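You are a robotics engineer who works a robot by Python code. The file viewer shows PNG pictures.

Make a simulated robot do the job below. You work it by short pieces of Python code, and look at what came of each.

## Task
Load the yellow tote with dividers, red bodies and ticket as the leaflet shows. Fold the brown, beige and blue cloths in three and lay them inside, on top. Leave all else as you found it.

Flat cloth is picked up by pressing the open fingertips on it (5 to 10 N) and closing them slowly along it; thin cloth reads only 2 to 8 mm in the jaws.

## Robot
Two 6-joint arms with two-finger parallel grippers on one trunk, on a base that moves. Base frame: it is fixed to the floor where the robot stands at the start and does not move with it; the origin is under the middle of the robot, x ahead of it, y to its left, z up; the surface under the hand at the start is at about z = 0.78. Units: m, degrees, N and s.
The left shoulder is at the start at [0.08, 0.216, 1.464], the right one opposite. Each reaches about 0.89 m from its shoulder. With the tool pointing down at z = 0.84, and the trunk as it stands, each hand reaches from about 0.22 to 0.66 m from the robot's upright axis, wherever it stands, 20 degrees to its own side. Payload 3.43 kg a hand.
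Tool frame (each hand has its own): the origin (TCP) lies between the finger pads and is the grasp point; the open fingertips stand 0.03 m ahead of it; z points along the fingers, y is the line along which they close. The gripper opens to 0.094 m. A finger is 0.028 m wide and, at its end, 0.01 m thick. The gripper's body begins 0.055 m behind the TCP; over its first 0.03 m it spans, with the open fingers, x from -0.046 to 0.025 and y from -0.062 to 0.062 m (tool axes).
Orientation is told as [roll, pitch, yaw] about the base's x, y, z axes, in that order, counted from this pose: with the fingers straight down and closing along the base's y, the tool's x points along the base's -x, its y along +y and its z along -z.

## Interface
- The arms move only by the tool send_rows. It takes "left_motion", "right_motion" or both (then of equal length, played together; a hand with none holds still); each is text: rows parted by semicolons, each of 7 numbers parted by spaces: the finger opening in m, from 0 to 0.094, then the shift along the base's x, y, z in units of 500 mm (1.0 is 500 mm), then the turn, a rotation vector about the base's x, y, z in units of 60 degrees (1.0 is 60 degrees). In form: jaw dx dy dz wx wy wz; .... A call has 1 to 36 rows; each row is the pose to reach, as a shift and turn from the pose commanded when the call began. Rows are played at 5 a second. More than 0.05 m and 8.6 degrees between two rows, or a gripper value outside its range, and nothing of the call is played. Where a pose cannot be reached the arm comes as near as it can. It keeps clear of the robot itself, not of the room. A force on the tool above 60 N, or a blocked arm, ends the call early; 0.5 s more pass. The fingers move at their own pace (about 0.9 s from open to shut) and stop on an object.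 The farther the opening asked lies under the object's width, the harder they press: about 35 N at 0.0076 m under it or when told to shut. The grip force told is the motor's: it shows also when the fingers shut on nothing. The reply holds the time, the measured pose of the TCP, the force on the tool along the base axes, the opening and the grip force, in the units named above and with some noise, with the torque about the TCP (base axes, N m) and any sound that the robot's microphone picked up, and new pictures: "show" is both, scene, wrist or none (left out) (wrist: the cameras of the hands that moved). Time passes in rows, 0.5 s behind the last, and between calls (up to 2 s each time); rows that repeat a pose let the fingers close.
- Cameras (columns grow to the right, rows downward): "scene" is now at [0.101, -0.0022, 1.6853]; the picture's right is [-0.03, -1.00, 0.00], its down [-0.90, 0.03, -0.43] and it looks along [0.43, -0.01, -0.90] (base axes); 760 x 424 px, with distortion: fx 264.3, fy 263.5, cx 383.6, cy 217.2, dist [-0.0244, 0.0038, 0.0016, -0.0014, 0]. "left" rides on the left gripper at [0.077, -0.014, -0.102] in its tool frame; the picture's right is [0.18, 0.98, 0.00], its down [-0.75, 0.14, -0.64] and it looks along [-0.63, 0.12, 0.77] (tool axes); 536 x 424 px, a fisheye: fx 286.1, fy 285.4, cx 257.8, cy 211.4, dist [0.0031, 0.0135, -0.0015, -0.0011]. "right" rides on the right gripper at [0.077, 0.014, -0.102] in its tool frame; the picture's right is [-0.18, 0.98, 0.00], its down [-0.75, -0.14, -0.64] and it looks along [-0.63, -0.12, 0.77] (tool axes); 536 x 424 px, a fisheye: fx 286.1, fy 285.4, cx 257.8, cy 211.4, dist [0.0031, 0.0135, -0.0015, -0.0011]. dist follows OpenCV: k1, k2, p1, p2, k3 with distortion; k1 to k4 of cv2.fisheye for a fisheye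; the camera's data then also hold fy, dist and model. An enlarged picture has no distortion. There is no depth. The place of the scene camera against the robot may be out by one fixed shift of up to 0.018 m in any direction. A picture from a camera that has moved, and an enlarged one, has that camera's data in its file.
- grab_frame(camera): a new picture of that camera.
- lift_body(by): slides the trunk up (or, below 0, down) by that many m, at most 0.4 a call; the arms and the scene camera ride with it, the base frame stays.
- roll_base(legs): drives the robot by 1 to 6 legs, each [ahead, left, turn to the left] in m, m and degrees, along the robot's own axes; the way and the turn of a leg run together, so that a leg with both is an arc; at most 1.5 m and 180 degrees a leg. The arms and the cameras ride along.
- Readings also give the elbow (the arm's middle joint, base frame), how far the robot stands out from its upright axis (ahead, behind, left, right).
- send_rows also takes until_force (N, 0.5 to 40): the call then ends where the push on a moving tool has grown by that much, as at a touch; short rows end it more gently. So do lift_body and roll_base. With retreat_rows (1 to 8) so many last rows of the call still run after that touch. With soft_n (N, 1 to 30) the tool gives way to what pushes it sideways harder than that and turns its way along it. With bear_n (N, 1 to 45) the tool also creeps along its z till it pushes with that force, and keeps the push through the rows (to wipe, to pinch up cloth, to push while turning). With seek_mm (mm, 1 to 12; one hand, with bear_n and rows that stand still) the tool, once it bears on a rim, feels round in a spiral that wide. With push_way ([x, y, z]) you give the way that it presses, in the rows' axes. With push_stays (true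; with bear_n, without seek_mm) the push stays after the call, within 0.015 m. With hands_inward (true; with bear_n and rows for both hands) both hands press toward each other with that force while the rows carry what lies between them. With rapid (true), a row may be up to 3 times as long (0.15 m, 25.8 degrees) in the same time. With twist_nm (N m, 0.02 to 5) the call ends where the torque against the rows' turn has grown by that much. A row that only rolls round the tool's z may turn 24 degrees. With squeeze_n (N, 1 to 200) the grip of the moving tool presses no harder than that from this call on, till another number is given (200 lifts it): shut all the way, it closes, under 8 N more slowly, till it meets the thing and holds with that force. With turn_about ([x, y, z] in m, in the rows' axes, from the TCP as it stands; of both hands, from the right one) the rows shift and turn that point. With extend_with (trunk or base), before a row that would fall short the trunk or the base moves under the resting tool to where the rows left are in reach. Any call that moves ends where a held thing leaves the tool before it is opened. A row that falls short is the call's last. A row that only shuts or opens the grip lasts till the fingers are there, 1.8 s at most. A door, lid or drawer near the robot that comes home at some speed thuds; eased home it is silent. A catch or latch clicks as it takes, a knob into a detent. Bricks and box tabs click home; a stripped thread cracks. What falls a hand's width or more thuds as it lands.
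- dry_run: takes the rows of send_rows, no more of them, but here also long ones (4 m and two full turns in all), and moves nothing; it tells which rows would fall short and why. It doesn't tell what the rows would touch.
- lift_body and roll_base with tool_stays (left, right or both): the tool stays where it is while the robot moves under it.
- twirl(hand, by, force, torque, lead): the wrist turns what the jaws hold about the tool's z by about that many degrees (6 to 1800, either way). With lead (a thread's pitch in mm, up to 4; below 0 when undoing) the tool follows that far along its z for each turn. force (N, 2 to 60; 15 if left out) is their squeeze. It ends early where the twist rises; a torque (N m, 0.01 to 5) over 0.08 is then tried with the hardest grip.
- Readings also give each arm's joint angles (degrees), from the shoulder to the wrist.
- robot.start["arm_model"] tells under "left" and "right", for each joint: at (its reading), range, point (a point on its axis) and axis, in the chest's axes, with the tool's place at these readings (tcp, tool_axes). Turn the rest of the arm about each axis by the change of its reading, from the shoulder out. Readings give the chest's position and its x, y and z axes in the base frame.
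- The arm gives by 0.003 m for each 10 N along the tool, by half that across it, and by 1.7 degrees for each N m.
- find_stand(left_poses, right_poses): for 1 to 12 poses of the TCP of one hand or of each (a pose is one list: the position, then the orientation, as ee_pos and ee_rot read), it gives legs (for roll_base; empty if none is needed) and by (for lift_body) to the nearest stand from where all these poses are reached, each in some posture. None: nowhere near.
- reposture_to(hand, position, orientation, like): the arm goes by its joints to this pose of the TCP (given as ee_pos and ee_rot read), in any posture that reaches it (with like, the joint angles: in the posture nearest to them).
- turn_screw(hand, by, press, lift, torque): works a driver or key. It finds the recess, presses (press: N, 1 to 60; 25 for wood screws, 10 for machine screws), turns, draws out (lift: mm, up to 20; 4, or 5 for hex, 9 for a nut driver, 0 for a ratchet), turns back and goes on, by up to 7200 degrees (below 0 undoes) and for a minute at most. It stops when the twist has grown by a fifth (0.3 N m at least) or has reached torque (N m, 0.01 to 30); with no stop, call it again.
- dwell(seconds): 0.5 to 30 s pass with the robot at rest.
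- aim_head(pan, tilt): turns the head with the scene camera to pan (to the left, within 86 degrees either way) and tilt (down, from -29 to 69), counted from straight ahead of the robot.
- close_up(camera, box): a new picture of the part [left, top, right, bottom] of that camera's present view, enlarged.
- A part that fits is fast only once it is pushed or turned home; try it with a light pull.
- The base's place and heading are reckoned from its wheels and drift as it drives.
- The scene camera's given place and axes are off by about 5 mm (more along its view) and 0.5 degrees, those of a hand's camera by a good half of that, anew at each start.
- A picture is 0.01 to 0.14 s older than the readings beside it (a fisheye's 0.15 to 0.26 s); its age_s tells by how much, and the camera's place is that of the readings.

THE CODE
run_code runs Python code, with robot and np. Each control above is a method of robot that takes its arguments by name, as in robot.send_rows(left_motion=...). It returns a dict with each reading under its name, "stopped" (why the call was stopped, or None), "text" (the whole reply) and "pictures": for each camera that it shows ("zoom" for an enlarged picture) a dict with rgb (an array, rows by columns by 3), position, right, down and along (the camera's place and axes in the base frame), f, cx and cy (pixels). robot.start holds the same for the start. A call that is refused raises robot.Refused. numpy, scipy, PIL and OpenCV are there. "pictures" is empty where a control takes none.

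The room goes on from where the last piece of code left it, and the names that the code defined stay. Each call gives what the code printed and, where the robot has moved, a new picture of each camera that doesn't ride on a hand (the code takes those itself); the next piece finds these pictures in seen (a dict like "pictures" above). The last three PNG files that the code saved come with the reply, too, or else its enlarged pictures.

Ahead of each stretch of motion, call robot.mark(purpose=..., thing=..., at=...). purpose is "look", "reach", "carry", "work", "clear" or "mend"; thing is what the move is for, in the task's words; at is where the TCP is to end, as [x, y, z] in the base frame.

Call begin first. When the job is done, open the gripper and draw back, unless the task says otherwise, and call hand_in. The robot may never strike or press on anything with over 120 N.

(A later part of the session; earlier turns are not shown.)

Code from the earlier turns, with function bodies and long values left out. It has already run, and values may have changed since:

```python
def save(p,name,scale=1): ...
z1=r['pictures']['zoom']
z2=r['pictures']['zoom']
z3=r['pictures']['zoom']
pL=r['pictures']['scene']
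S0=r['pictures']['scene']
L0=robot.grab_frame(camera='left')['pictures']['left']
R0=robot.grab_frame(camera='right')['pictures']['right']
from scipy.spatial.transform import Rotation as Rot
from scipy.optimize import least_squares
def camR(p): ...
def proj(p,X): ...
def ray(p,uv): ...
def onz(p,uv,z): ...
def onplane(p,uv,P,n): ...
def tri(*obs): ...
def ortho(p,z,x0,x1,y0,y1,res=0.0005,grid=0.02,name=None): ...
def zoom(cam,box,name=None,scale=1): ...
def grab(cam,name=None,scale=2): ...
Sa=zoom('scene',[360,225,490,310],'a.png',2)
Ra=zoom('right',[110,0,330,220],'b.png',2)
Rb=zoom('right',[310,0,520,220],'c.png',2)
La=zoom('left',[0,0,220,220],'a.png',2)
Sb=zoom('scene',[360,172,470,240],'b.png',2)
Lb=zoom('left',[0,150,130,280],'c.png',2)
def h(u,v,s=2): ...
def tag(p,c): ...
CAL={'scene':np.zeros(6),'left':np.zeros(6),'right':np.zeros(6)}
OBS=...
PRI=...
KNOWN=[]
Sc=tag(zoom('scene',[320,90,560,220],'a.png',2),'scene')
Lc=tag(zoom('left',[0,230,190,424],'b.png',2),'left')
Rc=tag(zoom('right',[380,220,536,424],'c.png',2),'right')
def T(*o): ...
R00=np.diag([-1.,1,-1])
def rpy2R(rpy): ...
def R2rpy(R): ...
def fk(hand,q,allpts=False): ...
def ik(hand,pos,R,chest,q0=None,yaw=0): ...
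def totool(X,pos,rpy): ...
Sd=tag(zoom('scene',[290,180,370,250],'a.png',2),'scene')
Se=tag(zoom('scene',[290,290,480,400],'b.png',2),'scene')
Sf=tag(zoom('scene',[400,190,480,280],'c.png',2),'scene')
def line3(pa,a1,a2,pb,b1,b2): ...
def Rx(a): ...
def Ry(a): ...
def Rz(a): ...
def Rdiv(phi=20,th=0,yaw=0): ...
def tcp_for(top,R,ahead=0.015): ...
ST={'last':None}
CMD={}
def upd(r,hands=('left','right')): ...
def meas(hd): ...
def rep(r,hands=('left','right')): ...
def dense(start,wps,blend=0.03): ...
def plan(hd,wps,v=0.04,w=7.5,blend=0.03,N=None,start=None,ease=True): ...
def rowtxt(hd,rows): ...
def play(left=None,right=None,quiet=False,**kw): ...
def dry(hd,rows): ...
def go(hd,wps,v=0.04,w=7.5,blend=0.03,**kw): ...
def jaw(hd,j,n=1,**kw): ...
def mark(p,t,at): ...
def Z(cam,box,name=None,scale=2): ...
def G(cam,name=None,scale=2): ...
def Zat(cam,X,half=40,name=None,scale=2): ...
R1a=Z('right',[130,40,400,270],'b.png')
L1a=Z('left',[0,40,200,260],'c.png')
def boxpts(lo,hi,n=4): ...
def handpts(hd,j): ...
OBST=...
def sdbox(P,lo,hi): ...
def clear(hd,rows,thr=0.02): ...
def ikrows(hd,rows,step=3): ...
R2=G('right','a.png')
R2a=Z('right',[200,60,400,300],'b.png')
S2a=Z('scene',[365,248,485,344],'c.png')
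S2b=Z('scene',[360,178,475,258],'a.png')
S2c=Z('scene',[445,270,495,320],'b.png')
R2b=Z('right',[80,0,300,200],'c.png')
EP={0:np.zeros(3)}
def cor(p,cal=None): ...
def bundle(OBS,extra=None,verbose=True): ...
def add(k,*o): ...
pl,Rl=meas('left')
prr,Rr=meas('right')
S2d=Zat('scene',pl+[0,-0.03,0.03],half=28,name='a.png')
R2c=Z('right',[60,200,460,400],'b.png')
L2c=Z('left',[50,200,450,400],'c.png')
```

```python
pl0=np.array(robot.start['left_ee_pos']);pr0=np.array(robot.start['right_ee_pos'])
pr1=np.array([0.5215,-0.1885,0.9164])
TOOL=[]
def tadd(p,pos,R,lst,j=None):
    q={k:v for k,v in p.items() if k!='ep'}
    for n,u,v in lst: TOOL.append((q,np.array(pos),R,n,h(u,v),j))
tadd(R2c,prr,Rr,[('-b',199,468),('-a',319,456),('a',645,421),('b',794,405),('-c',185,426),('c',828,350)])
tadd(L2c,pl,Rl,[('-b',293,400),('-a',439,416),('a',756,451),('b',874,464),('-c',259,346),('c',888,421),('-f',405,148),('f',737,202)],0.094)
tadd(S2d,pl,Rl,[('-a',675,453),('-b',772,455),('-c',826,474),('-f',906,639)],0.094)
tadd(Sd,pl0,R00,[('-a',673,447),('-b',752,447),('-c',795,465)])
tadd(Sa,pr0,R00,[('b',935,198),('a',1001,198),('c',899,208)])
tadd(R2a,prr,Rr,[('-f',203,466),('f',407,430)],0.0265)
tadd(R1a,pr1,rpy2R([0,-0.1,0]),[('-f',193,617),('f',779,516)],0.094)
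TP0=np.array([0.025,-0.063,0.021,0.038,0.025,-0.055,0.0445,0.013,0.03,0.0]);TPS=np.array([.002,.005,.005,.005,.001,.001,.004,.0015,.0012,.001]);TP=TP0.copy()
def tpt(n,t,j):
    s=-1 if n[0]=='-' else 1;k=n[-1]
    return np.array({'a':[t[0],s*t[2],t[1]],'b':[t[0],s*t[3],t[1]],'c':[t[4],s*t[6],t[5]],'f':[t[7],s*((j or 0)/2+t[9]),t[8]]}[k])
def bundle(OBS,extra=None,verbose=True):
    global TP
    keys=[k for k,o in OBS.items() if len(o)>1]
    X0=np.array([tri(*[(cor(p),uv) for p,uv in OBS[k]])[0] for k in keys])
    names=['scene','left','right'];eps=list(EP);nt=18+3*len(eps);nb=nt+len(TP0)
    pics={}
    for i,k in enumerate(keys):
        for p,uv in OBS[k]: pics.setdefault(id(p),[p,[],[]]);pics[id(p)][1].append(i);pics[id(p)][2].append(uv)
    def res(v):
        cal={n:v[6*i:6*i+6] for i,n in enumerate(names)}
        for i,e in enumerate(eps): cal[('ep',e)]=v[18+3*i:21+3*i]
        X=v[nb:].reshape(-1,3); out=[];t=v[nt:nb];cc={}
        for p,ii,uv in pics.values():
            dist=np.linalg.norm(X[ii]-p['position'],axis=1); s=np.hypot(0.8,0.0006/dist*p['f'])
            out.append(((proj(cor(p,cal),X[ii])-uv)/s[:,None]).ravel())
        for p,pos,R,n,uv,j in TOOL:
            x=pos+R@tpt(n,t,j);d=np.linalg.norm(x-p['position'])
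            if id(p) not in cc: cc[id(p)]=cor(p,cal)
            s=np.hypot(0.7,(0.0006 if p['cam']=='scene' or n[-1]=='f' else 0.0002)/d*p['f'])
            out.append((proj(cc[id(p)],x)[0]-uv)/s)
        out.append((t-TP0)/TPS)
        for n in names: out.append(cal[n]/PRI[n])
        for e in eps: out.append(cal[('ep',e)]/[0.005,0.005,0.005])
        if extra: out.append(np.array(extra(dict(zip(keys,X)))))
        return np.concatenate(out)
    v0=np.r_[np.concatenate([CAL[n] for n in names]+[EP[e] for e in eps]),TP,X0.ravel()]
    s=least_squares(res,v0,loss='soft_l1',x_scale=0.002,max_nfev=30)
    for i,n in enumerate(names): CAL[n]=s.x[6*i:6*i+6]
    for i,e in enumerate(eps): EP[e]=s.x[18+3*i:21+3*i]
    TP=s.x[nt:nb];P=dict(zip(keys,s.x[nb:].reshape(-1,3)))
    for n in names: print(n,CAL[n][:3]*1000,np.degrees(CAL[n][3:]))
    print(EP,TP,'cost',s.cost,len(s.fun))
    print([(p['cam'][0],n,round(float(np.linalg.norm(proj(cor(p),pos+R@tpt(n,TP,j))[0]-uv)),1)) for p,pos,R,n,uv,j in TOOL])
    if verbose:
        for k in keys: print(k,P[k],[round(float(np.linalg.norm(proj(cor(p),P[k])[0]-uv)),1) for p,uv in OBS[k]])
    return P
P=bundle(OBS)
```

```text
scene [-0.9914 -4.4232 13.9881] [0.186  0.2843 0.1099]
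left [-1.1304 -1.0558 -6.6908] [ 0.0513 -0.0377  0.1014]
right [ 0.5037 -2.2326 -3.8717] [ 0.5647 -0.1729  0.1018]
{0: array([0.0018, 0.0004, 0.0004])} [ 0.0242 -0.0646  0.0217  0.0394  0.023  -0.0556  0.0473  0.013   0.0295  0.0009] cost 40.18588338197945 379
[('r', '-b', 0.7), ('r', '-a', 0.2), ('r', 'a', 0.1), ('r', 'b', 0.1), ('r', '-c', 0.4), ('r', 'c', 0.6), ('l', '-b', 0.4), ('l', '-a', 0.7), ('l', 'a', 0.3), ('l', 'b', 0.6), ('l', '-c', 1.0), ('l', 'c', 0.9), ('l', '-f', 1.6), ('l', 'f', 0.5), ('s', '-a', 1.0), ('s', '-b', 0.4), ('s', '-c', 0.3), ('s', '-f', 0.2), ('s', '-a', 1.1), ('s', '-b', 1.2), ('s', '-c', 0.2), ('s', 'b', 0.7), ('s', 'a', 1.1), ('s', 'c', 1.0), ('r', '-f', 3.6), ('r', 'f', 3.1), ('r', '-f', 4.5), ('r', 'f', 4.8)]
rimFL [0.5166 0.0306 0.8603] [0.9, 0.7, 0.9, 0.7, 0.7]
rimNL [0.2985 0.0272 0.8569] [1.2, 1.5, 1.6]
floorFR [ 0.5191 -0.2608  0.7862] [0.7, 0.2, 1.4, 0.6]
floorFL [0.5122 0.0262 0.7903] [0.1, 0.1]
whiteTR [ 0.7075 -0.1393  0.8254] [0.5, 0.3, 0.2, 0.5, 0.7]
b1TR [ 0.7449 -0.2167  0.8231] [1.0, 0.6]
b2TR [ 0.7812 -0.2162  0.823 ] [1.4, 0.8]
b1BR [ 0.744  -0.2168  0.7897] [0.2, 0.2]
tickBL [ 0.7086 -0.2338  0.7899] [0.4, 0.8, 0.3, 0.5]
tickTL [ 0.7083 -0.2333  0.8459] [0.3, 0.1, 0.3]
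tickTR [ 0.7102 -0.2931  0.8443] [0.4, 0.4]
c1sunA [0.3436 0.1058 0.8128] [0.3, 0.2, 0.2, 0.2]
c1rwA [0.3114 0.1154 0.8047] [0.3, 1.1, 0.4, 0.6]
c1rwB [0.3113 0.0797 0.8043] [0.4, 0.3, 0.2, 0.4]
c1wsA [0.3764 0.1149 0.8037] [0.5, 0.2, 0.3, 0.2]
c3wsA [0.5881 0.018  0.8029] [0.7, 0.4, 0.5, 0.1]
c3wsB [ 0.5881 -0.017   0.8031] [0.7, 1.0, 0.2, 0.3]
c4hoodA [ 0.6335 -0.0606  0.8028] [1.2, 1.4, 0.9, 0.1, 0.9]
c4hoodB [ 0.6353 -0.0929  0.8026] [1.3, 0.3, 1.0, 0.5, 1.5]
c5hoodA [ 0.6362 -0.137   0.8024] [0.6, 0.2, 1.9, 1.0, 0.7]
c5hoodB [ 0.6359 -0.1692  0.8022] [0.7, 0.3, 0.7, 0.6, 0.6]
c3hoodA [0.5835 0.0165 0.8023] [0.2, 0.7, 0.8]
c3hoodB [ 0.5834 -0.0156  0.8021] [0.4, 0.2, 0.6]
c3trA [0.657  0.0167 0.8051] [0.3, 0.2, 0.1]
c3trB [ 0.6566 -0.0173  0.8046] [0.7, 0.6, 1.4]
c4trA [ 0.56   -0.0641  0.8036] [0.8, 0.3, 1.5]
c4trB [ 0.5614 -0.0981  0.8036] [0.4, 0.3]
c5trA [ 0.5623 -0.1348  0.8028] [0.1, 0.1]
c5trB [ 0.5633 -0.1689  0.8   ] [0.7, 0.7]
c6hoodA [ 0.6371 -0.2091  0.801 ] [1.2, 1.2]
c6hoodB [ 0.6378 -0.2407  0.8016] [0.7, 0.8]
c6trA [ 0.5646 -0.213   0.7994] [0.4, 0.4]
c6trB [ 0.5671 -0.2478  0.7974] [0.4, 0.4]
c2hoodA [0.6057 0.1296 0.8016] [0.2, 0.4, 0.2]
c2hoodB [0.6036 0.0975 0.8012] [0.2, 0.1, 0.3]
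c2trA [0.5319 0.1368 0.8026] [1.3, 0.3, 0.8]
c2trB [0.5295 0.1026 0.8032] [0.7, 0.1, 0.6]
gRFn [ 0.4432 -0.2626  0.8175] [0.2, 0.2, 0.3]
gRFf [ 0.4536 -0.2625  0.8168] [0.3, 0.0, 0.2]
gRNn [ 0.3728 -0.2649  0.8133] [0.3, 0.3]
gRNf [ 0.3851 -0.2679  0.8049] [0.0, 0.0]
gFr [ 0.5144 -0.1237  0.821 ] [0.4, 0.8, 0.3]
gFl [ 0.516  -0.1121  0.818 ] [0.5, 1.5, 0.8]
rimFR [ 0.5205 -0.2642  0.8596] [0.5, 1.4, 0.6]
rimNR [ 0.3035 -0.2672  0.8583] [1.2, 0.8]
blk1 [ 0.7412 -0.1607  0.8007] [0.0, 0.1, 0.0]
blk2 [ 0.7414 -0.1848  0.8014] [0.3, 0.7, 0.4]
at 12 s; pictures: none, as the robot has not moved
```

```python
ZT=0.8237
c=cor(R2b)
print('b1 top',[onz(c,h(*uv),ZT) for uv in [(763,186),(793,182),(858,612),(878,612),(930,940),(944,935)]])
print('b2 top',[onz(c,h(*uv),ZT) for uv in [(386,295),(411,285),(588,660),(603,655)]])
print('table far edge / wall',[onz(c,h(*uv),0.782) for uv in [(200,10),(325,190)]], 'board edge',[onz(c,h(*uv),0.79) for uv in [(262,0),(365,215)]])
c=cor(S2b)
for n,uv in dict(wTL=(209,319),wTR=(840,312),b1TL=(218,230),b1TR=(1058,220),b1n=(637,226),b2TL=(220,144),b2n=(631,138),wn1=(419,347),wn2=(627,344)).items(): print(n,onz(c,h(*uv),ZT))
print('wall foot',[onz(c,h(*uv),0.782) for uv in [(20,160),(200,159),(1100,150)]])
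c=cor(S2a)
for n,uv in dict(FL=(335,68),FR=(1157,59),NL=(334,726),NR=(1283,714)).items(): print('rim inner',n,onz(c,h(*uv),0.859))
for n,uv in dict(FL=(340,138),FR=(1104,128),R2=(1201,712),gFl=(712,146),gFr=(742,145)).items(): print('floor',n,onz(c,h(*uv),0.786))
c=cor(S2c)
for n,uv in dict(a=(708,208),b=(711,224),c=(714,248),d=(717,263),e=(775,596),f=(777,613),g=(781,640),hh=(784,657)).items(): print('guide foot',n,onz(c,h(*uv),0.786))
c=cor(R1a)
for n,uv in dict(a=(101,119),b=(106,137),c=(116,162),d=(121,180),e=(755,342),f=(769,337),g=(789,334),hh=(803,330)).items(): print('guide foot R1',n,onz(c,h(*uv),0.786))
c=cor(Rb)
for n,uv in dict(a=(440,607),b=(434,643),c=(396,781),d=(391,803)).items(): print('guide foot left',n,onz(c,h(*uv),0.786))
print('blue BR',T((Sc,h(609,487)),(Lc,h(411,212))))
print('corner by left', [onplane(cor(Lc),h(*uv),[x,0,0],[1,0,0]) for uv in [(388,0),(0,258)] for x in (0.81,0.82)])
print([onplane(cor(Sc),h(*uv),[x,0,0],[1,0,0]) for uv in [(930,598),(1110,200)] for x in (0.81,0.82)])
```

```text
b1 top [array([ 0.7461, -0.2134,  0.8237]), array([ 0.7435, -0.2132,  0.8237]), array([ 0.7455, -0.1724,  0.8237]), array([ 0.7431, -0.1719,  0.8237]), array([ 0.7449, -0.1067,  0.8237]), array([ 0.7422, -0.1076,  0.8237])]
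b2 top [array([ 0.782 , -0.212 ,  0.8237]), array([ 0.7794, -0.2123,  0.8237]), array([ 0.7801, -0.1727,  0.8237]), array([ 0.778 , -0.173 ,  0.8237])]
table far edge / wall [array([ 0.8033, -0.2246,  0.782 ]), array([ 0.8001, -0.2093,  0.782 ])] board edge [array([ 0.7935, -0.2254,  0.79  ]), array([ 0.7938, -0.2086,  0.79  ])]
wTL [0.7051 0.0716 0.8237]
wTR [ 0.7085 -0.1396  0.8237]
b1TL [0.7407 0.07   0.8237]
b1TR [ 0.7456 -0.2166  0.8237]
b1n [ 0.7428 -0.0729  0.8237]
b2TL [0.7765 0.0706 0.8237]
b2n [ 0.7794 -0.0722  0.8237]
wn1 [0.6944 0.0013 0.8237]
wn2 [ 0.6957 -0.0679  0.8237]
wall foot [array([0.7987, 0.147 , 0.782 ]), array([0.7993, 0.0814, 0.782 ]), array([ 0.8042, -0.2469,  0.782 ])]
rim inner FL [0.5137 0.0272 0.859 ]
rim inner FR [ 0.5181 -0.2595  0.859 ]
rim inner NL [0.3019 0.0236 0.859 ]
rim inner NR [ 0.3066 -0.264   0.859 ]
floor FL [0.5143 0.0273 0.786 ]
floor FR [ 0.5193 -0.2605  0.786 ]
floor R2 [ 0.3156 -0.2627  0.786 ]
floor gFl [ 0.5117 -0.1124  0.786 ]
floor gFr [ 0.5121 -0.1237  0.786 ]
guide foot a [ 0.4534 -0.258   0.786 ]
guide foot b [ 0.4504 -0.2581  0.786 ]
guide foot c [ 0.4459 -0.258   0.786 ]
guide foot d [ 0.443  -0.2581  0.786 ]
guide foot e [ 0.3826 -0.2594  0.786 ]
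guide foot f [ 0.3796 -0.2593  0.786 ]
guide foot g [ 0.3749 -0.2592  0.786 ]
guide foot hh [ 0.372  -0.2593  0.786 ]
guide foot R1 a [ 0.4431 -0.2576  0.786 ]
guide foot R1 b [ 0.4462 -0.258   0.786 ]
guide foot R1 c [ 0.4507 -0.2579  0.786 ]
guide foot R1 d [ 0.4539 -0.2583  0.786 ]
guide foot R1 e [ 0.5122 -0.1233  0.786 ]
guide foot R1 f [ 0.5117 -0.12    0.786 ]
guide foot R1 g [ 0.5119 -0.1153  0.786 ]
guide foot R1 hh [ 0.5116 -0.112   0.786 ]
guide foot left a [0.3657 0.0202 0.786 ]
guide foot left b [0.379  0.0221 0.786 ]
guide foot left c [0.4391 0.0225 0.786 ]
guide foot left d [0.4506 0.0231 0.786 ]
blue BR (array([ 0.7197, -0.1069,  0.9947]), [0.0, 0.0])
corner by left [array([ 0.81  , -0.3496,  0.8026]), array([ 0.82  , -0.3628,  0.7949]), array([ 0.81  , -0.3463,  0.9987]), array([ 0.82  , -0.3594,  0.9959])]
[array([ 0.81  , -0.3542,  0.779 ]), array([ 0.82  , -0.3594,  0.7659]), array([ 0.81  , -0.3543,  1.1092]), array([ 0.82  , -0.3594,  1.1009])]
at 12 s; pictures: none, as the robot has not moved
```

```python
OBST.update({'wall':([0.813,-1,0],[1,2,2]),'rwall':([-1,-1,0],[1,-0.356,2]),'towelB':([0.71,-0.109,0.992],[0.83,0.125,1.28]),'towelE':([0.708,0.16,0.992],[0.83,0.45,1.28]),
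'tN':([0.299,-0.268,0.78],[0.306,0.028,0.86]),'tF':([0.514,-0.264,0.78],[0.522,0.031,0.86]),'tL':([0.299,0.024,0.78],[0.522,0.031,0.86]),'tR':([0.299,-0.268,0.78],[0.522,-0.26,0.86]),
'ticket':([0.705,-0.295,0.78],[0.712,-0.232,0.847])})
Rd=Rdiv(20,0,0.85)
top1=np.array([0.7436,-0.112,ZT]);gb1=tcp_for(top1,Rd,0.013)
rows=plan('right',[(gb1-Rd[:,2]*0.024,Rd,0.024),(gb1,Rd,0.024)],v=0.014,blend=0.008)
print(clear('right',rows))
mark('reach','dividers',gb1)
r=play(right=rows)
r=jaw('right',0.0,squeeze_n=30)
R3=Z('right',[180,0,400,280],'a.png');S3=Z('scene',[360,178,475,258],'b.png')
```

```text
{('body', 'wall'): (0.018, 0), ('wrist', 'wall'): (0.0179, 0)}
t 13.2 stopped: None | base [0.1014, 0.0029, -0.0] chest z 1.3939
  right [0.7437, -0.1158, 0.8358] [-0.1, -19.9, 90.8] F [-1.0, -1.7, -1.4] T [0.24, -0.31, -0.04] w 0.0239 0.0 q [-3.0, 41.2, 0.0, 34.1, 20.6, -75.3, -93.1]
  > right joints allow a turn about the tool's z of: [260.0, -70.0]
t 14.4 stopped: None | base [0.1014, 0.0029, -0.0] chest z 1.3939
  right [0.7431, -0.1165, 0.8353] [0.0, -19.9, 90.8] F [-0.8, -1.4, -2.1] T [0.22, -0.26, -0.14] w 0.0022 35.0 q [-2.9, 41.0, 0.0, 34.2, 20.6, -75.4, -93.1]
  > right joints allow a turn about the tool's z of: [260.0, -70.0]
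at 14 s; pictures: scene, a.png, b.png
```

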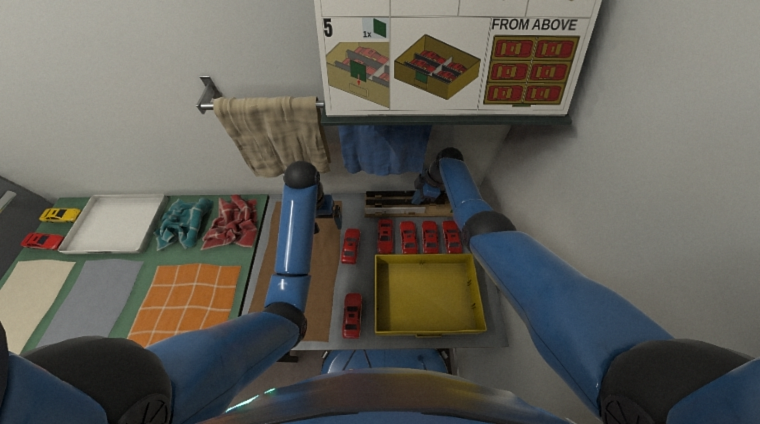

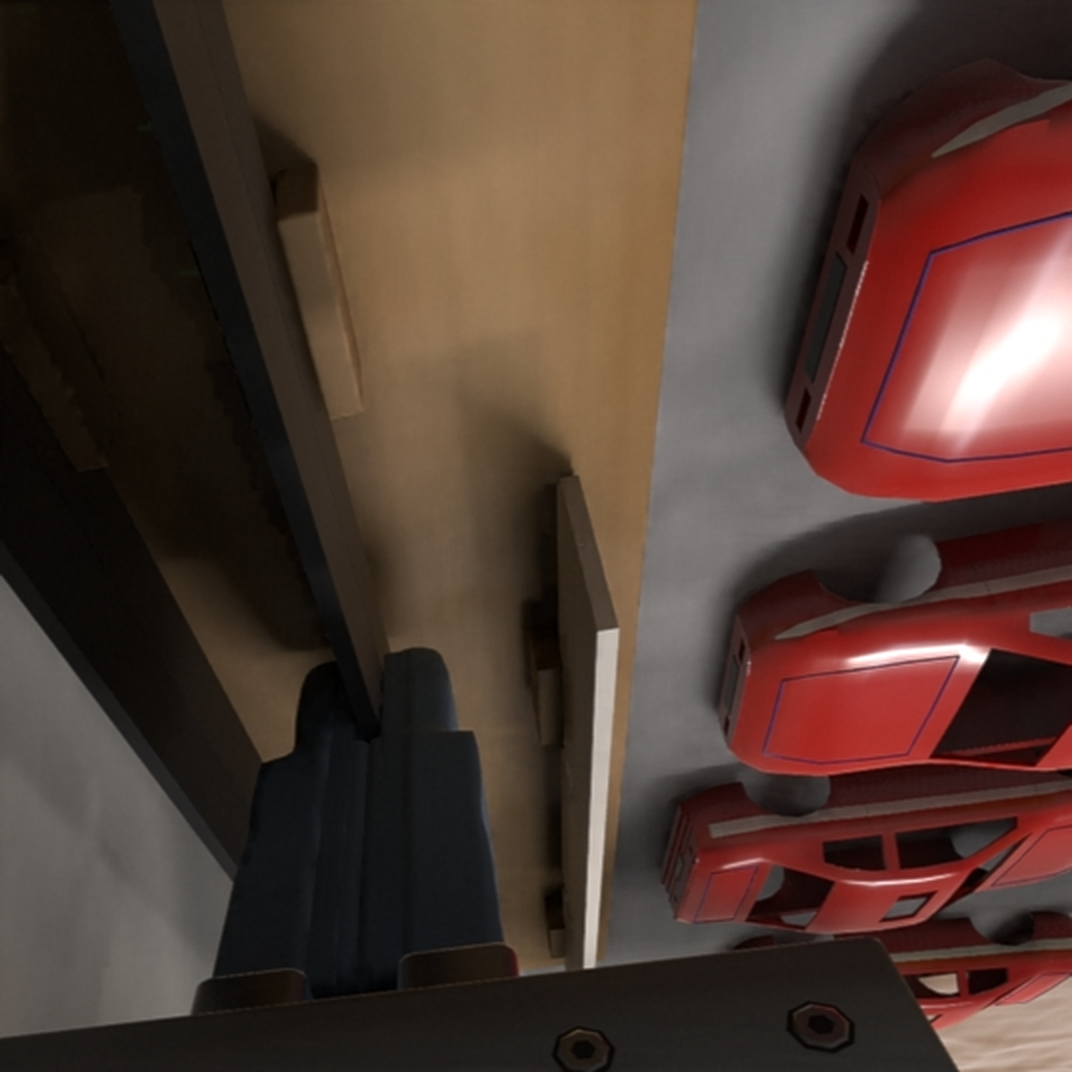

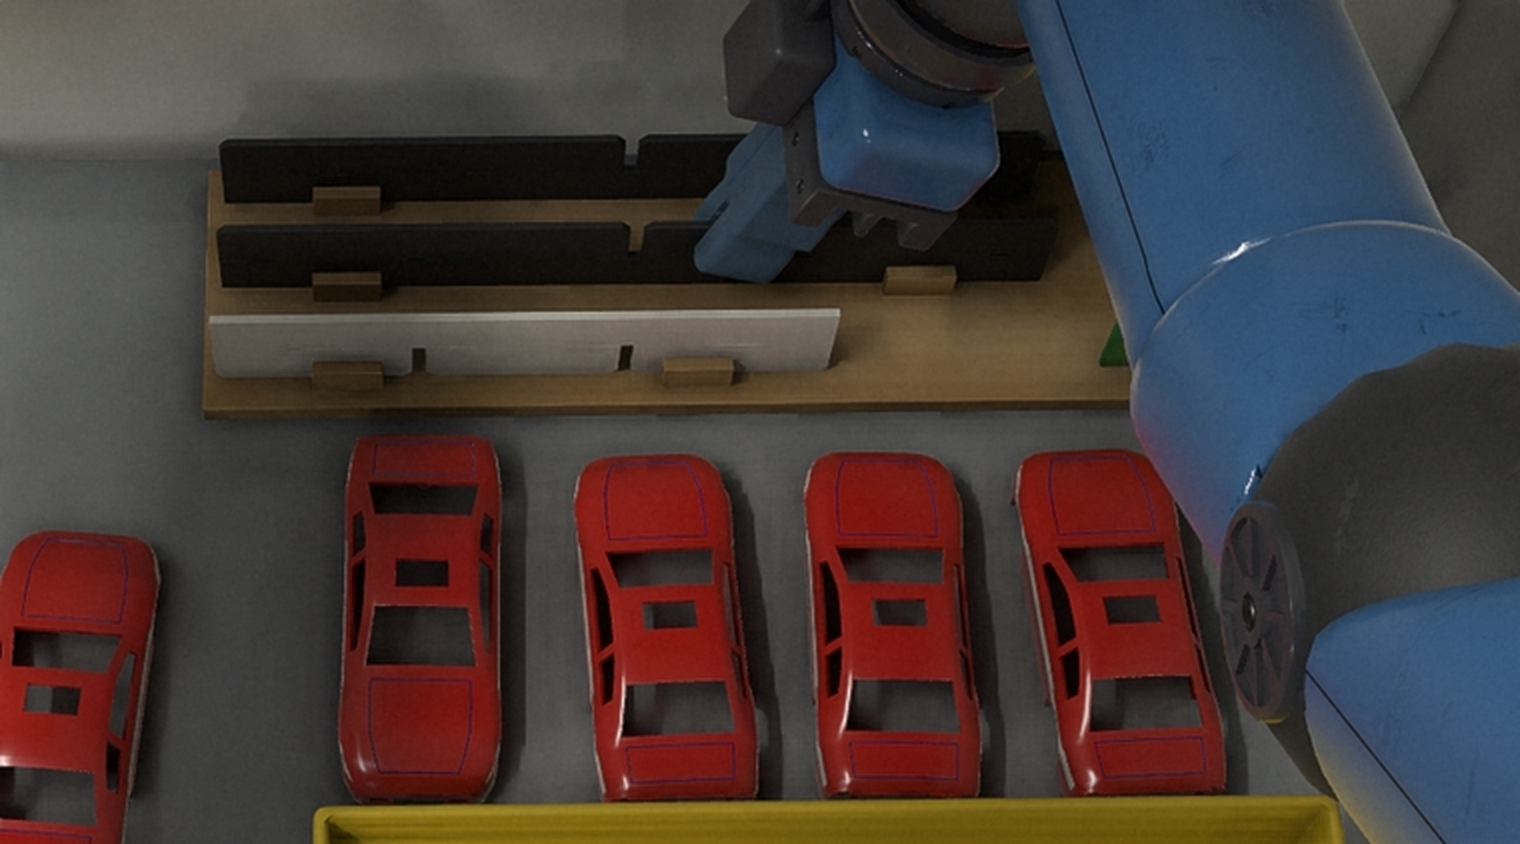

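```python
class Held:
    def __init__(s,hd,pos,yaw):
        p,R=meas(hd);s.hd=hd;s.p=R.T@(np.array(pos)-p);s.R=R.T@Rz(yaw)
    def tcp(s,pos,yaw,Rextra=np.eye(3)):
        R=Rz(yaw)@Rextra@s.R.T;return np.array(pos)-R@s.p,R
    def now(s):
        p,R=meas(s.hd);return p+R@s.p,R@s.R
TC=np.array([0.4103,-0.1182,0.786]);TY=1.0
def tote(u,v,z): return np.r_[(TC+Rz(TY)@[u,v,0])[:2],z]
Hb=Held('right',[0.7428,-0.0733,0.7897],0.85)
p0=CMD['right'][0]
ph,Rh=Hb.tcp(tote(-0.0355,0,0.865),TY)
rows=plan('right',[(p0+[0,0,0.02],),(p0+[-0.002,-0.004,0.046],),(p0+[-0.07,-0.02,0.06],),(np.array([0.56,ph[1],ph[2]+0.012]),Rh),(ph+[0.02,0,0.01],),(ph,)],v=[0.012,0.02,0.035,0.045,0.045,0.03],blend=0.02)
print(len(rows),clear('right',rows),ikrows('right',rows))
mark('carry','dividers',Hb.tcp(tote(-0.0355,0,0.786),TY)[0])
r=play(right=rows)
S4=Z('scene',[365,248,495,344],'a.png');R4=G('right','b.png')
print(Hb.now())
```

```text
14 {('wrist', 'towelB'): (0.0147, 2), ('body', 'towelB'): (0.0055, 3)} ([np.float64(0.0), np.float64(0.0), np.float64(0.0), np.float64(0.0), np.float64(0.0), np.float64(0.0)], array([   5.,  -25.,    0.,  131.,   21., -107.,  -90.]))
t 17.7 stopped: None | base [0.1014, 0.0029, -0.0] chest z 1.3939
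  right [0.3749, -0.162, 0.9103] [-0.1, -19.9, 90.8] F [0.4, -0.7, -2.4] T [0.13, 0.04, 0.02] w 0.002 35.4 q [4.9, -25.1, 0.0, 131.3, 20.7, -107.1, -89.6]
  > right joints allow a turn about the tool's z of: [260.0, -80.0]
(array([ 0.3747, -0.1188,  0.8647]), array([[ 0.9999, -0.0142, -0.0016],
       [ 0.0142,  0.9999, -0.    ],
       [ 0.0016, -0.    ,  1.    ]]))
at 18 s; pictures: scene, a.png, b.png
```

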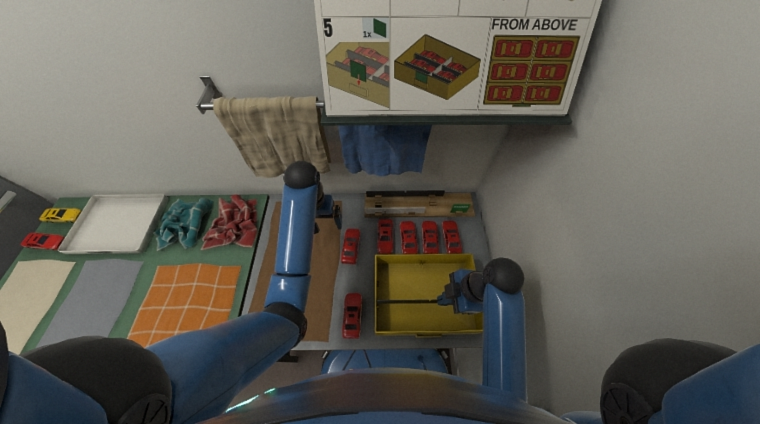

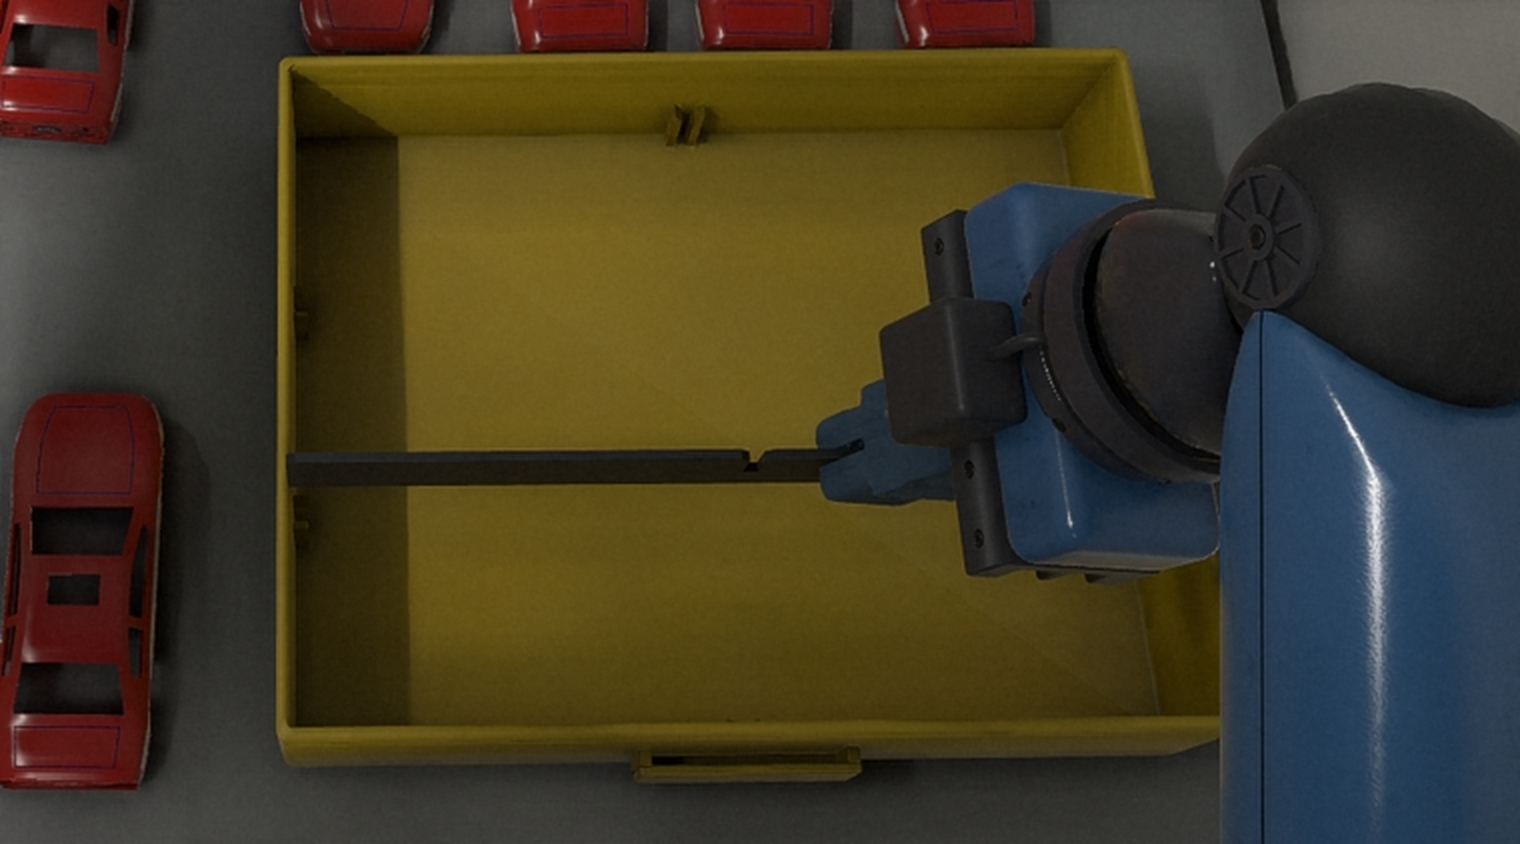

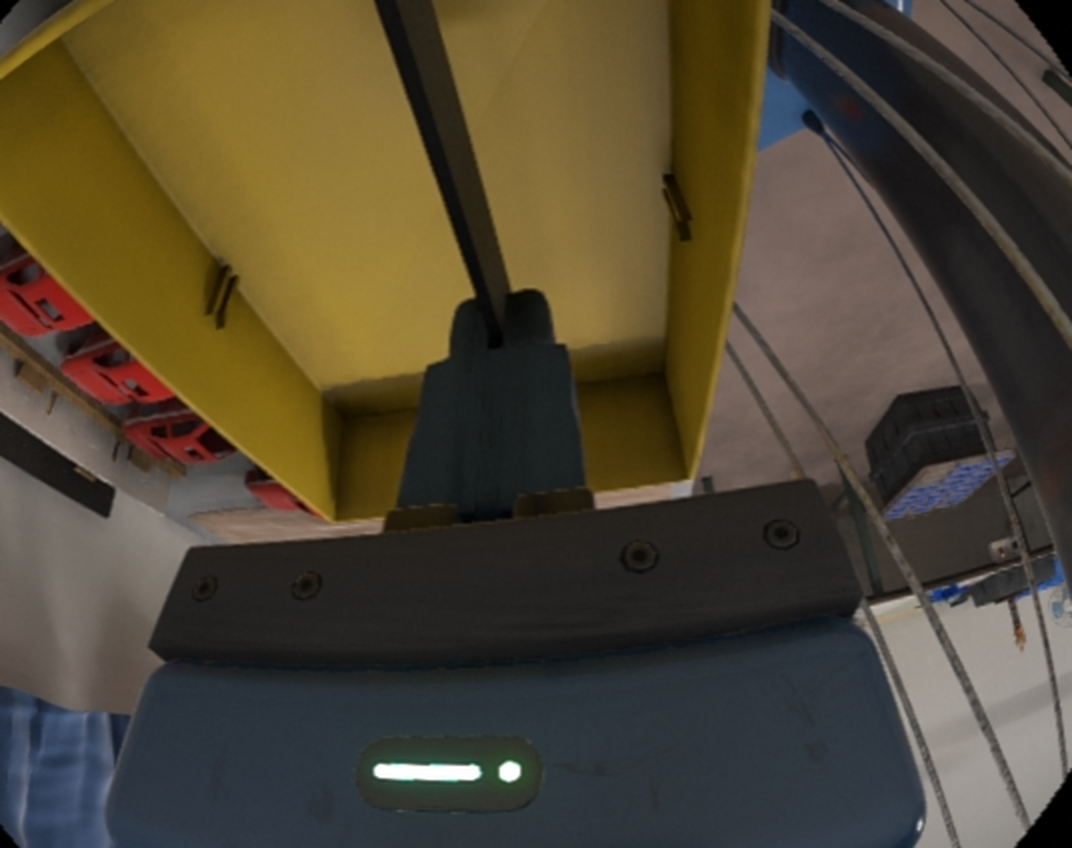

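```python
S4b=Z('scene',[360,178,485,258],'a.png')
S4c=Z('scene',[366,288,406,316],'b.png')
R4a=Z('right',[110,0,330,110],'c.png')
```

```text
at 18 s; pictures: a.png, b.png, c.png
```

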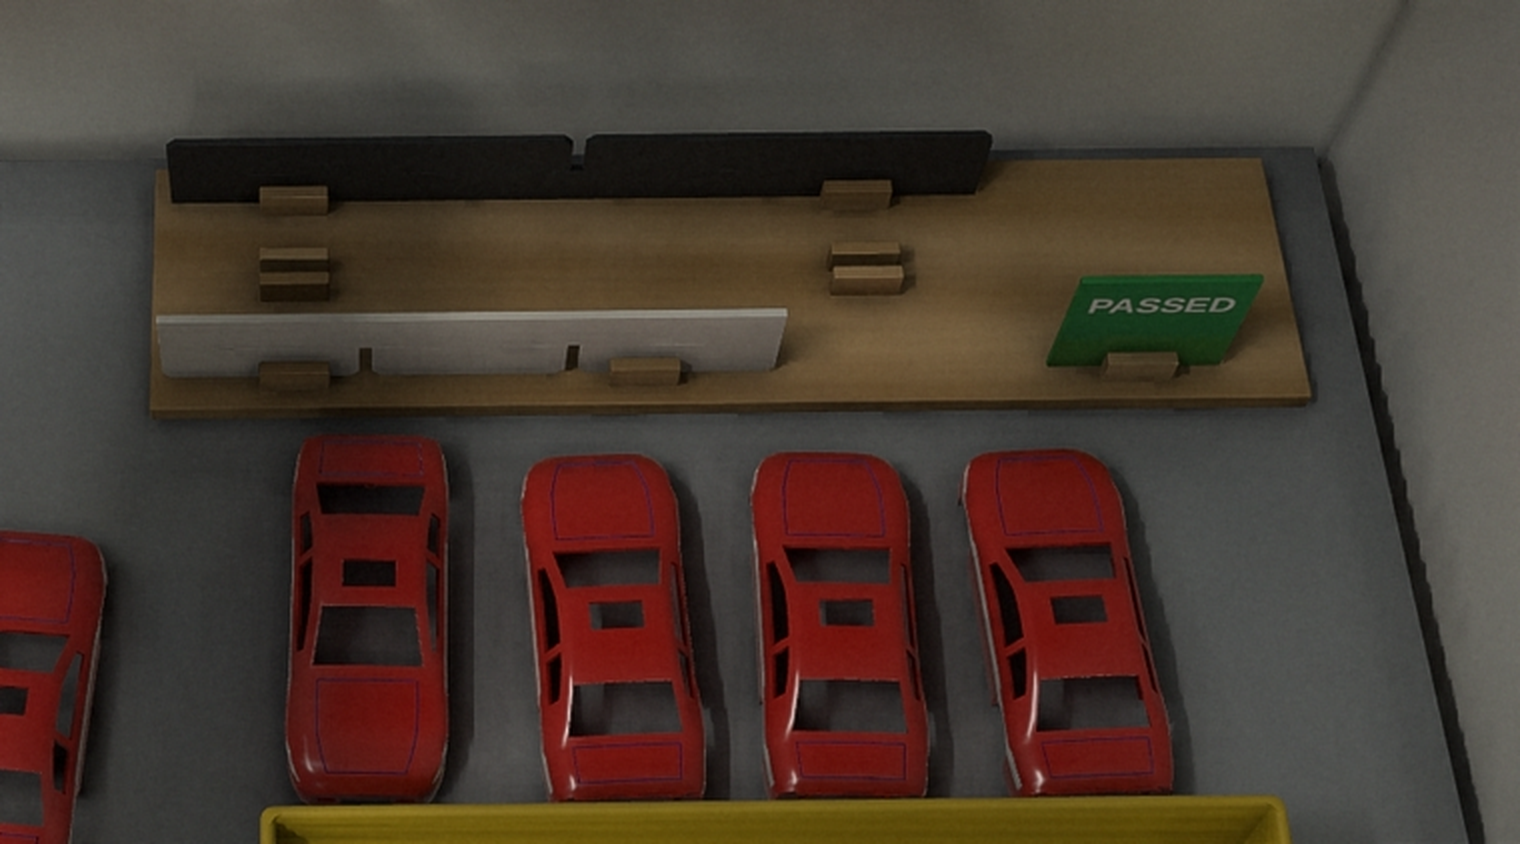

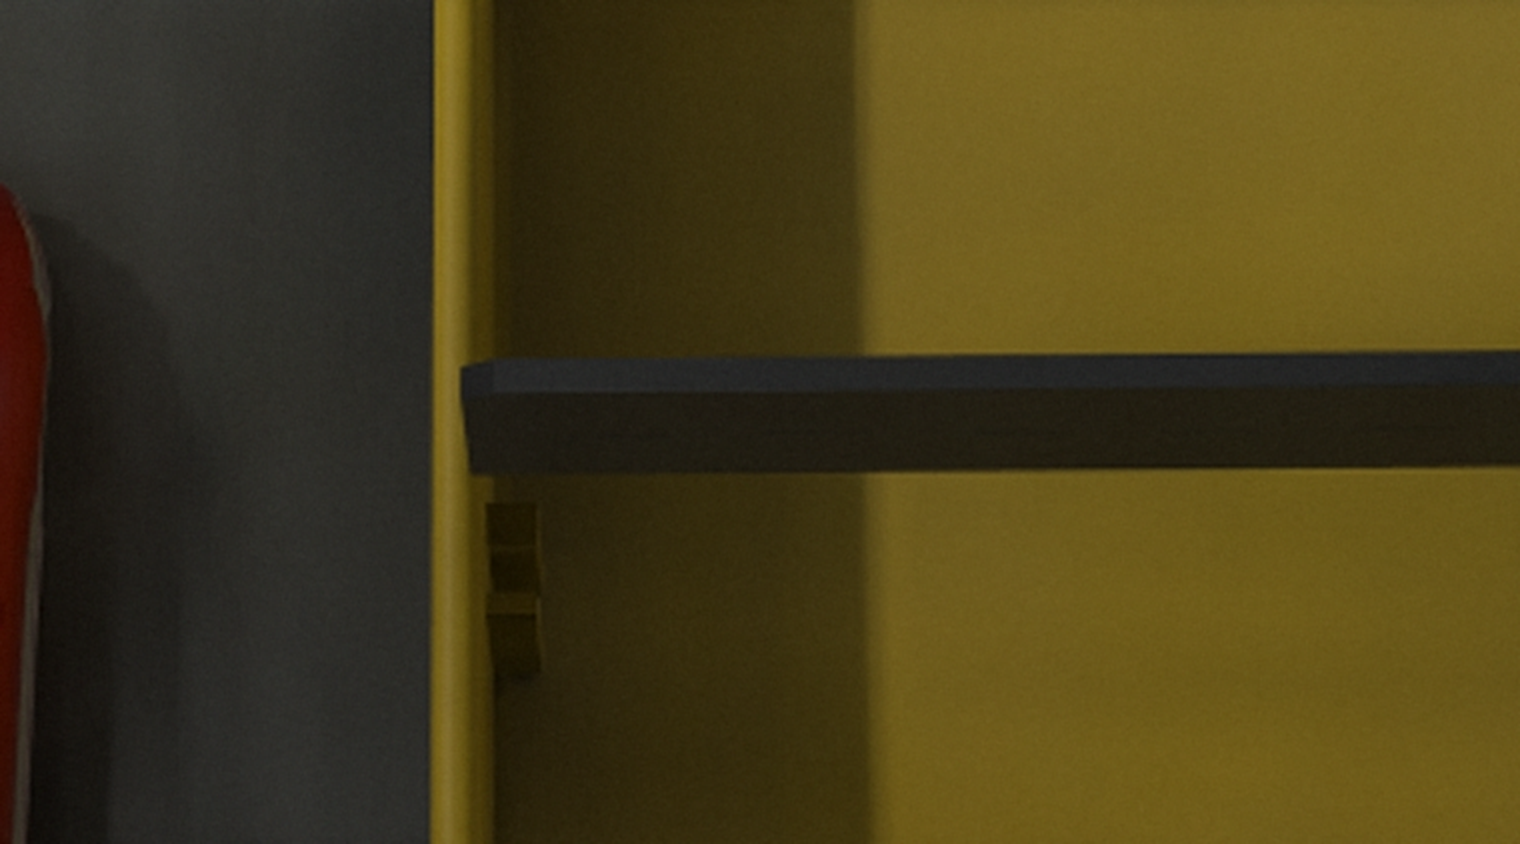

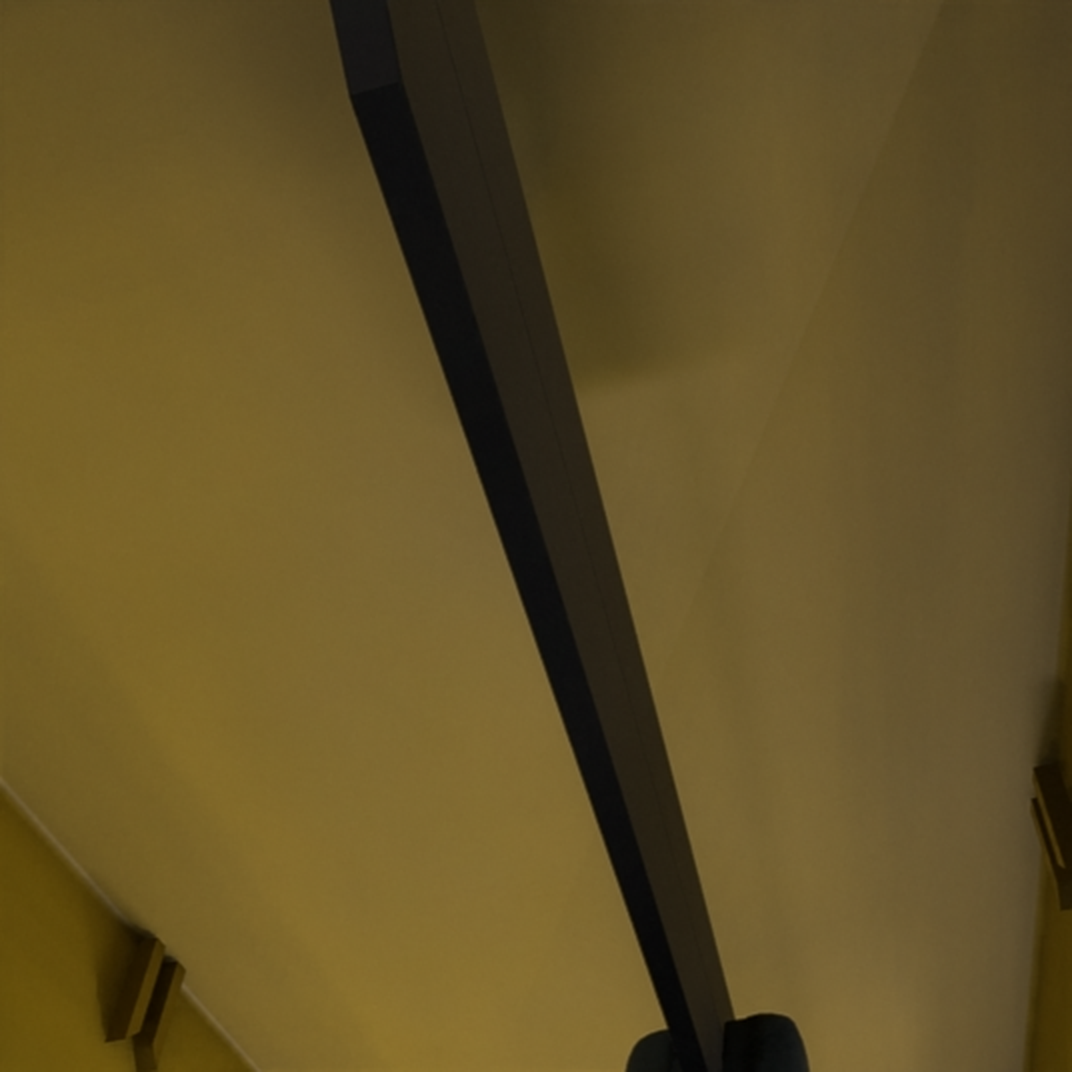

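```python
c=cor(S4b);a=onz(c,h(172,202),0.79);b=onz(c,h(976,193),0.79);print('b2',a,b,np.linalg.norm(a-b))
a=onz(c,h(157,322),ZT);b=onz(c,h(787,315),ZT);print('white',a,b,np.linalg.norm(a-b))
print('holders',[onz(c,h(*uv),0.801) for uv in [(295,248),(295,253),(295,273),(295,279)]])
c=cor(S4c)
print('end bottom',onz(c,h(472,474),0.8647),'top',onz(c,h(494,376),0.8987),onz(c,h(1500,367),0.8987))
print('rim',onz(c,h(433,480),0.8575),onz(c,h(472,480),0.8575),'floor',onz(c,h(495,700),0.786))
print('guide',[onz(c,h(*uv),0.816) for uv in [(512,503),(512,612)]],onz(c,h(512,674),0.786))
c=cor(S2c)
print('right floor',onz(c,h(770,440),0.786),'rim',onz(c,h(940,440),0.8575),onz(c,h(916,440),0.8575))
c=cor(R4a);print('right end',[onz(c,h(*uv),0.8987) for uv in [(352,96),(401,83),(670,1025),(690,1020)]])
```

```text
b2 [0.7751 0.071  0.79  ] [ 0.7798 -0.2167  0.79  ] 0.2877427149969782
white [0.704  0.0713 0.8237] [ 0.7074 -0.1393  0.8237] 0.2107167399693341
holders [array([0.7485, 0.0263, 0.801 ]), array([0.7464, 0.0263, 0.801 ]), array([0.7381, 0.0262, 0.801 ]), array([0.7356, 0.0261, 0.801 ])]
end bottom [0.3711 0.0251 0.8647] top [0.3727 0.0223 0.8987] [ 0.3739 -0.0682  0.8987]
rim [0.372  0.0291 0.8575] [0.372  0.0254 0.8575] floor [0.3647 0.0249 0.786 ]
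guide [array([0.3782, 0.0227, 0.816 ]), array([0.3678, 0.0225, 0.816 ])] [0.3673 0.0232 0.786 ]
right floor [ 0.4103 -0.2629  0.786 ] rim [ 0.3939 -0.2685  0.8575] [ 0.3939 -0.2645  0.8575]
right end [array([ 0.3773, -0.2589,  0.8987]), array([ 0.3745, -0.2589,  0.8987]), array([ 0.3761, -0.1862,  0.8987]), array([ 0.3737, -0.1865,  0.8987])]
at 18 s; pictures: none, as the robot has not moved
```

```python
TC=np.array([0.4108,-0.1189,0.786])
p1,R1_=Hb.tcp(tote(-0.0355,0,0.861),TY+0.2);p2,_=Hb.tcp(tote(-0.0355,0,0.7835),TY+0.2)
rows=plan('right',[(p1,R1_),(p2,)],v=0.005,blend=0.001,ease=False)
print(len(rows),clear('right',rows))
r=play(right=rows,until_force=7)
print(Hb.now()[0])
S5=Z('scene',[365,248,495,344],'a.png');R5=G('right','b.png')
```

```text
17 {}
t 21.8 stopped: stopped in row 17 (right hand): the force on the tool changed by as much as was asked; the commanded pose now lies on the row's line, as far along as the tool got | base [0.1014, 0.0029, -0.0] chest z 1.3939
  right [0.3756, -0.1631, 0.8313] [0.0, -19.9, 91.3] F [0.3, -1.4, 0.4] T [0.12, -0.03, -0.1] w 0.002 34.7 q [5.2, -25.4, 0.0, 117.3, 19.8, -94.0, -95.4]
  > right joints allow a turn about the tool's z of: [260.0, -70.0]
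  > stopped in row 17 (right hand): the force on the tool changed by as much as was asked; the commanded pose now lies on the row's line, as far along as the tool got
[ 0.3749 -0.1199  0.7857]
at 22 s; pictures: scene, a.png, b.png
```

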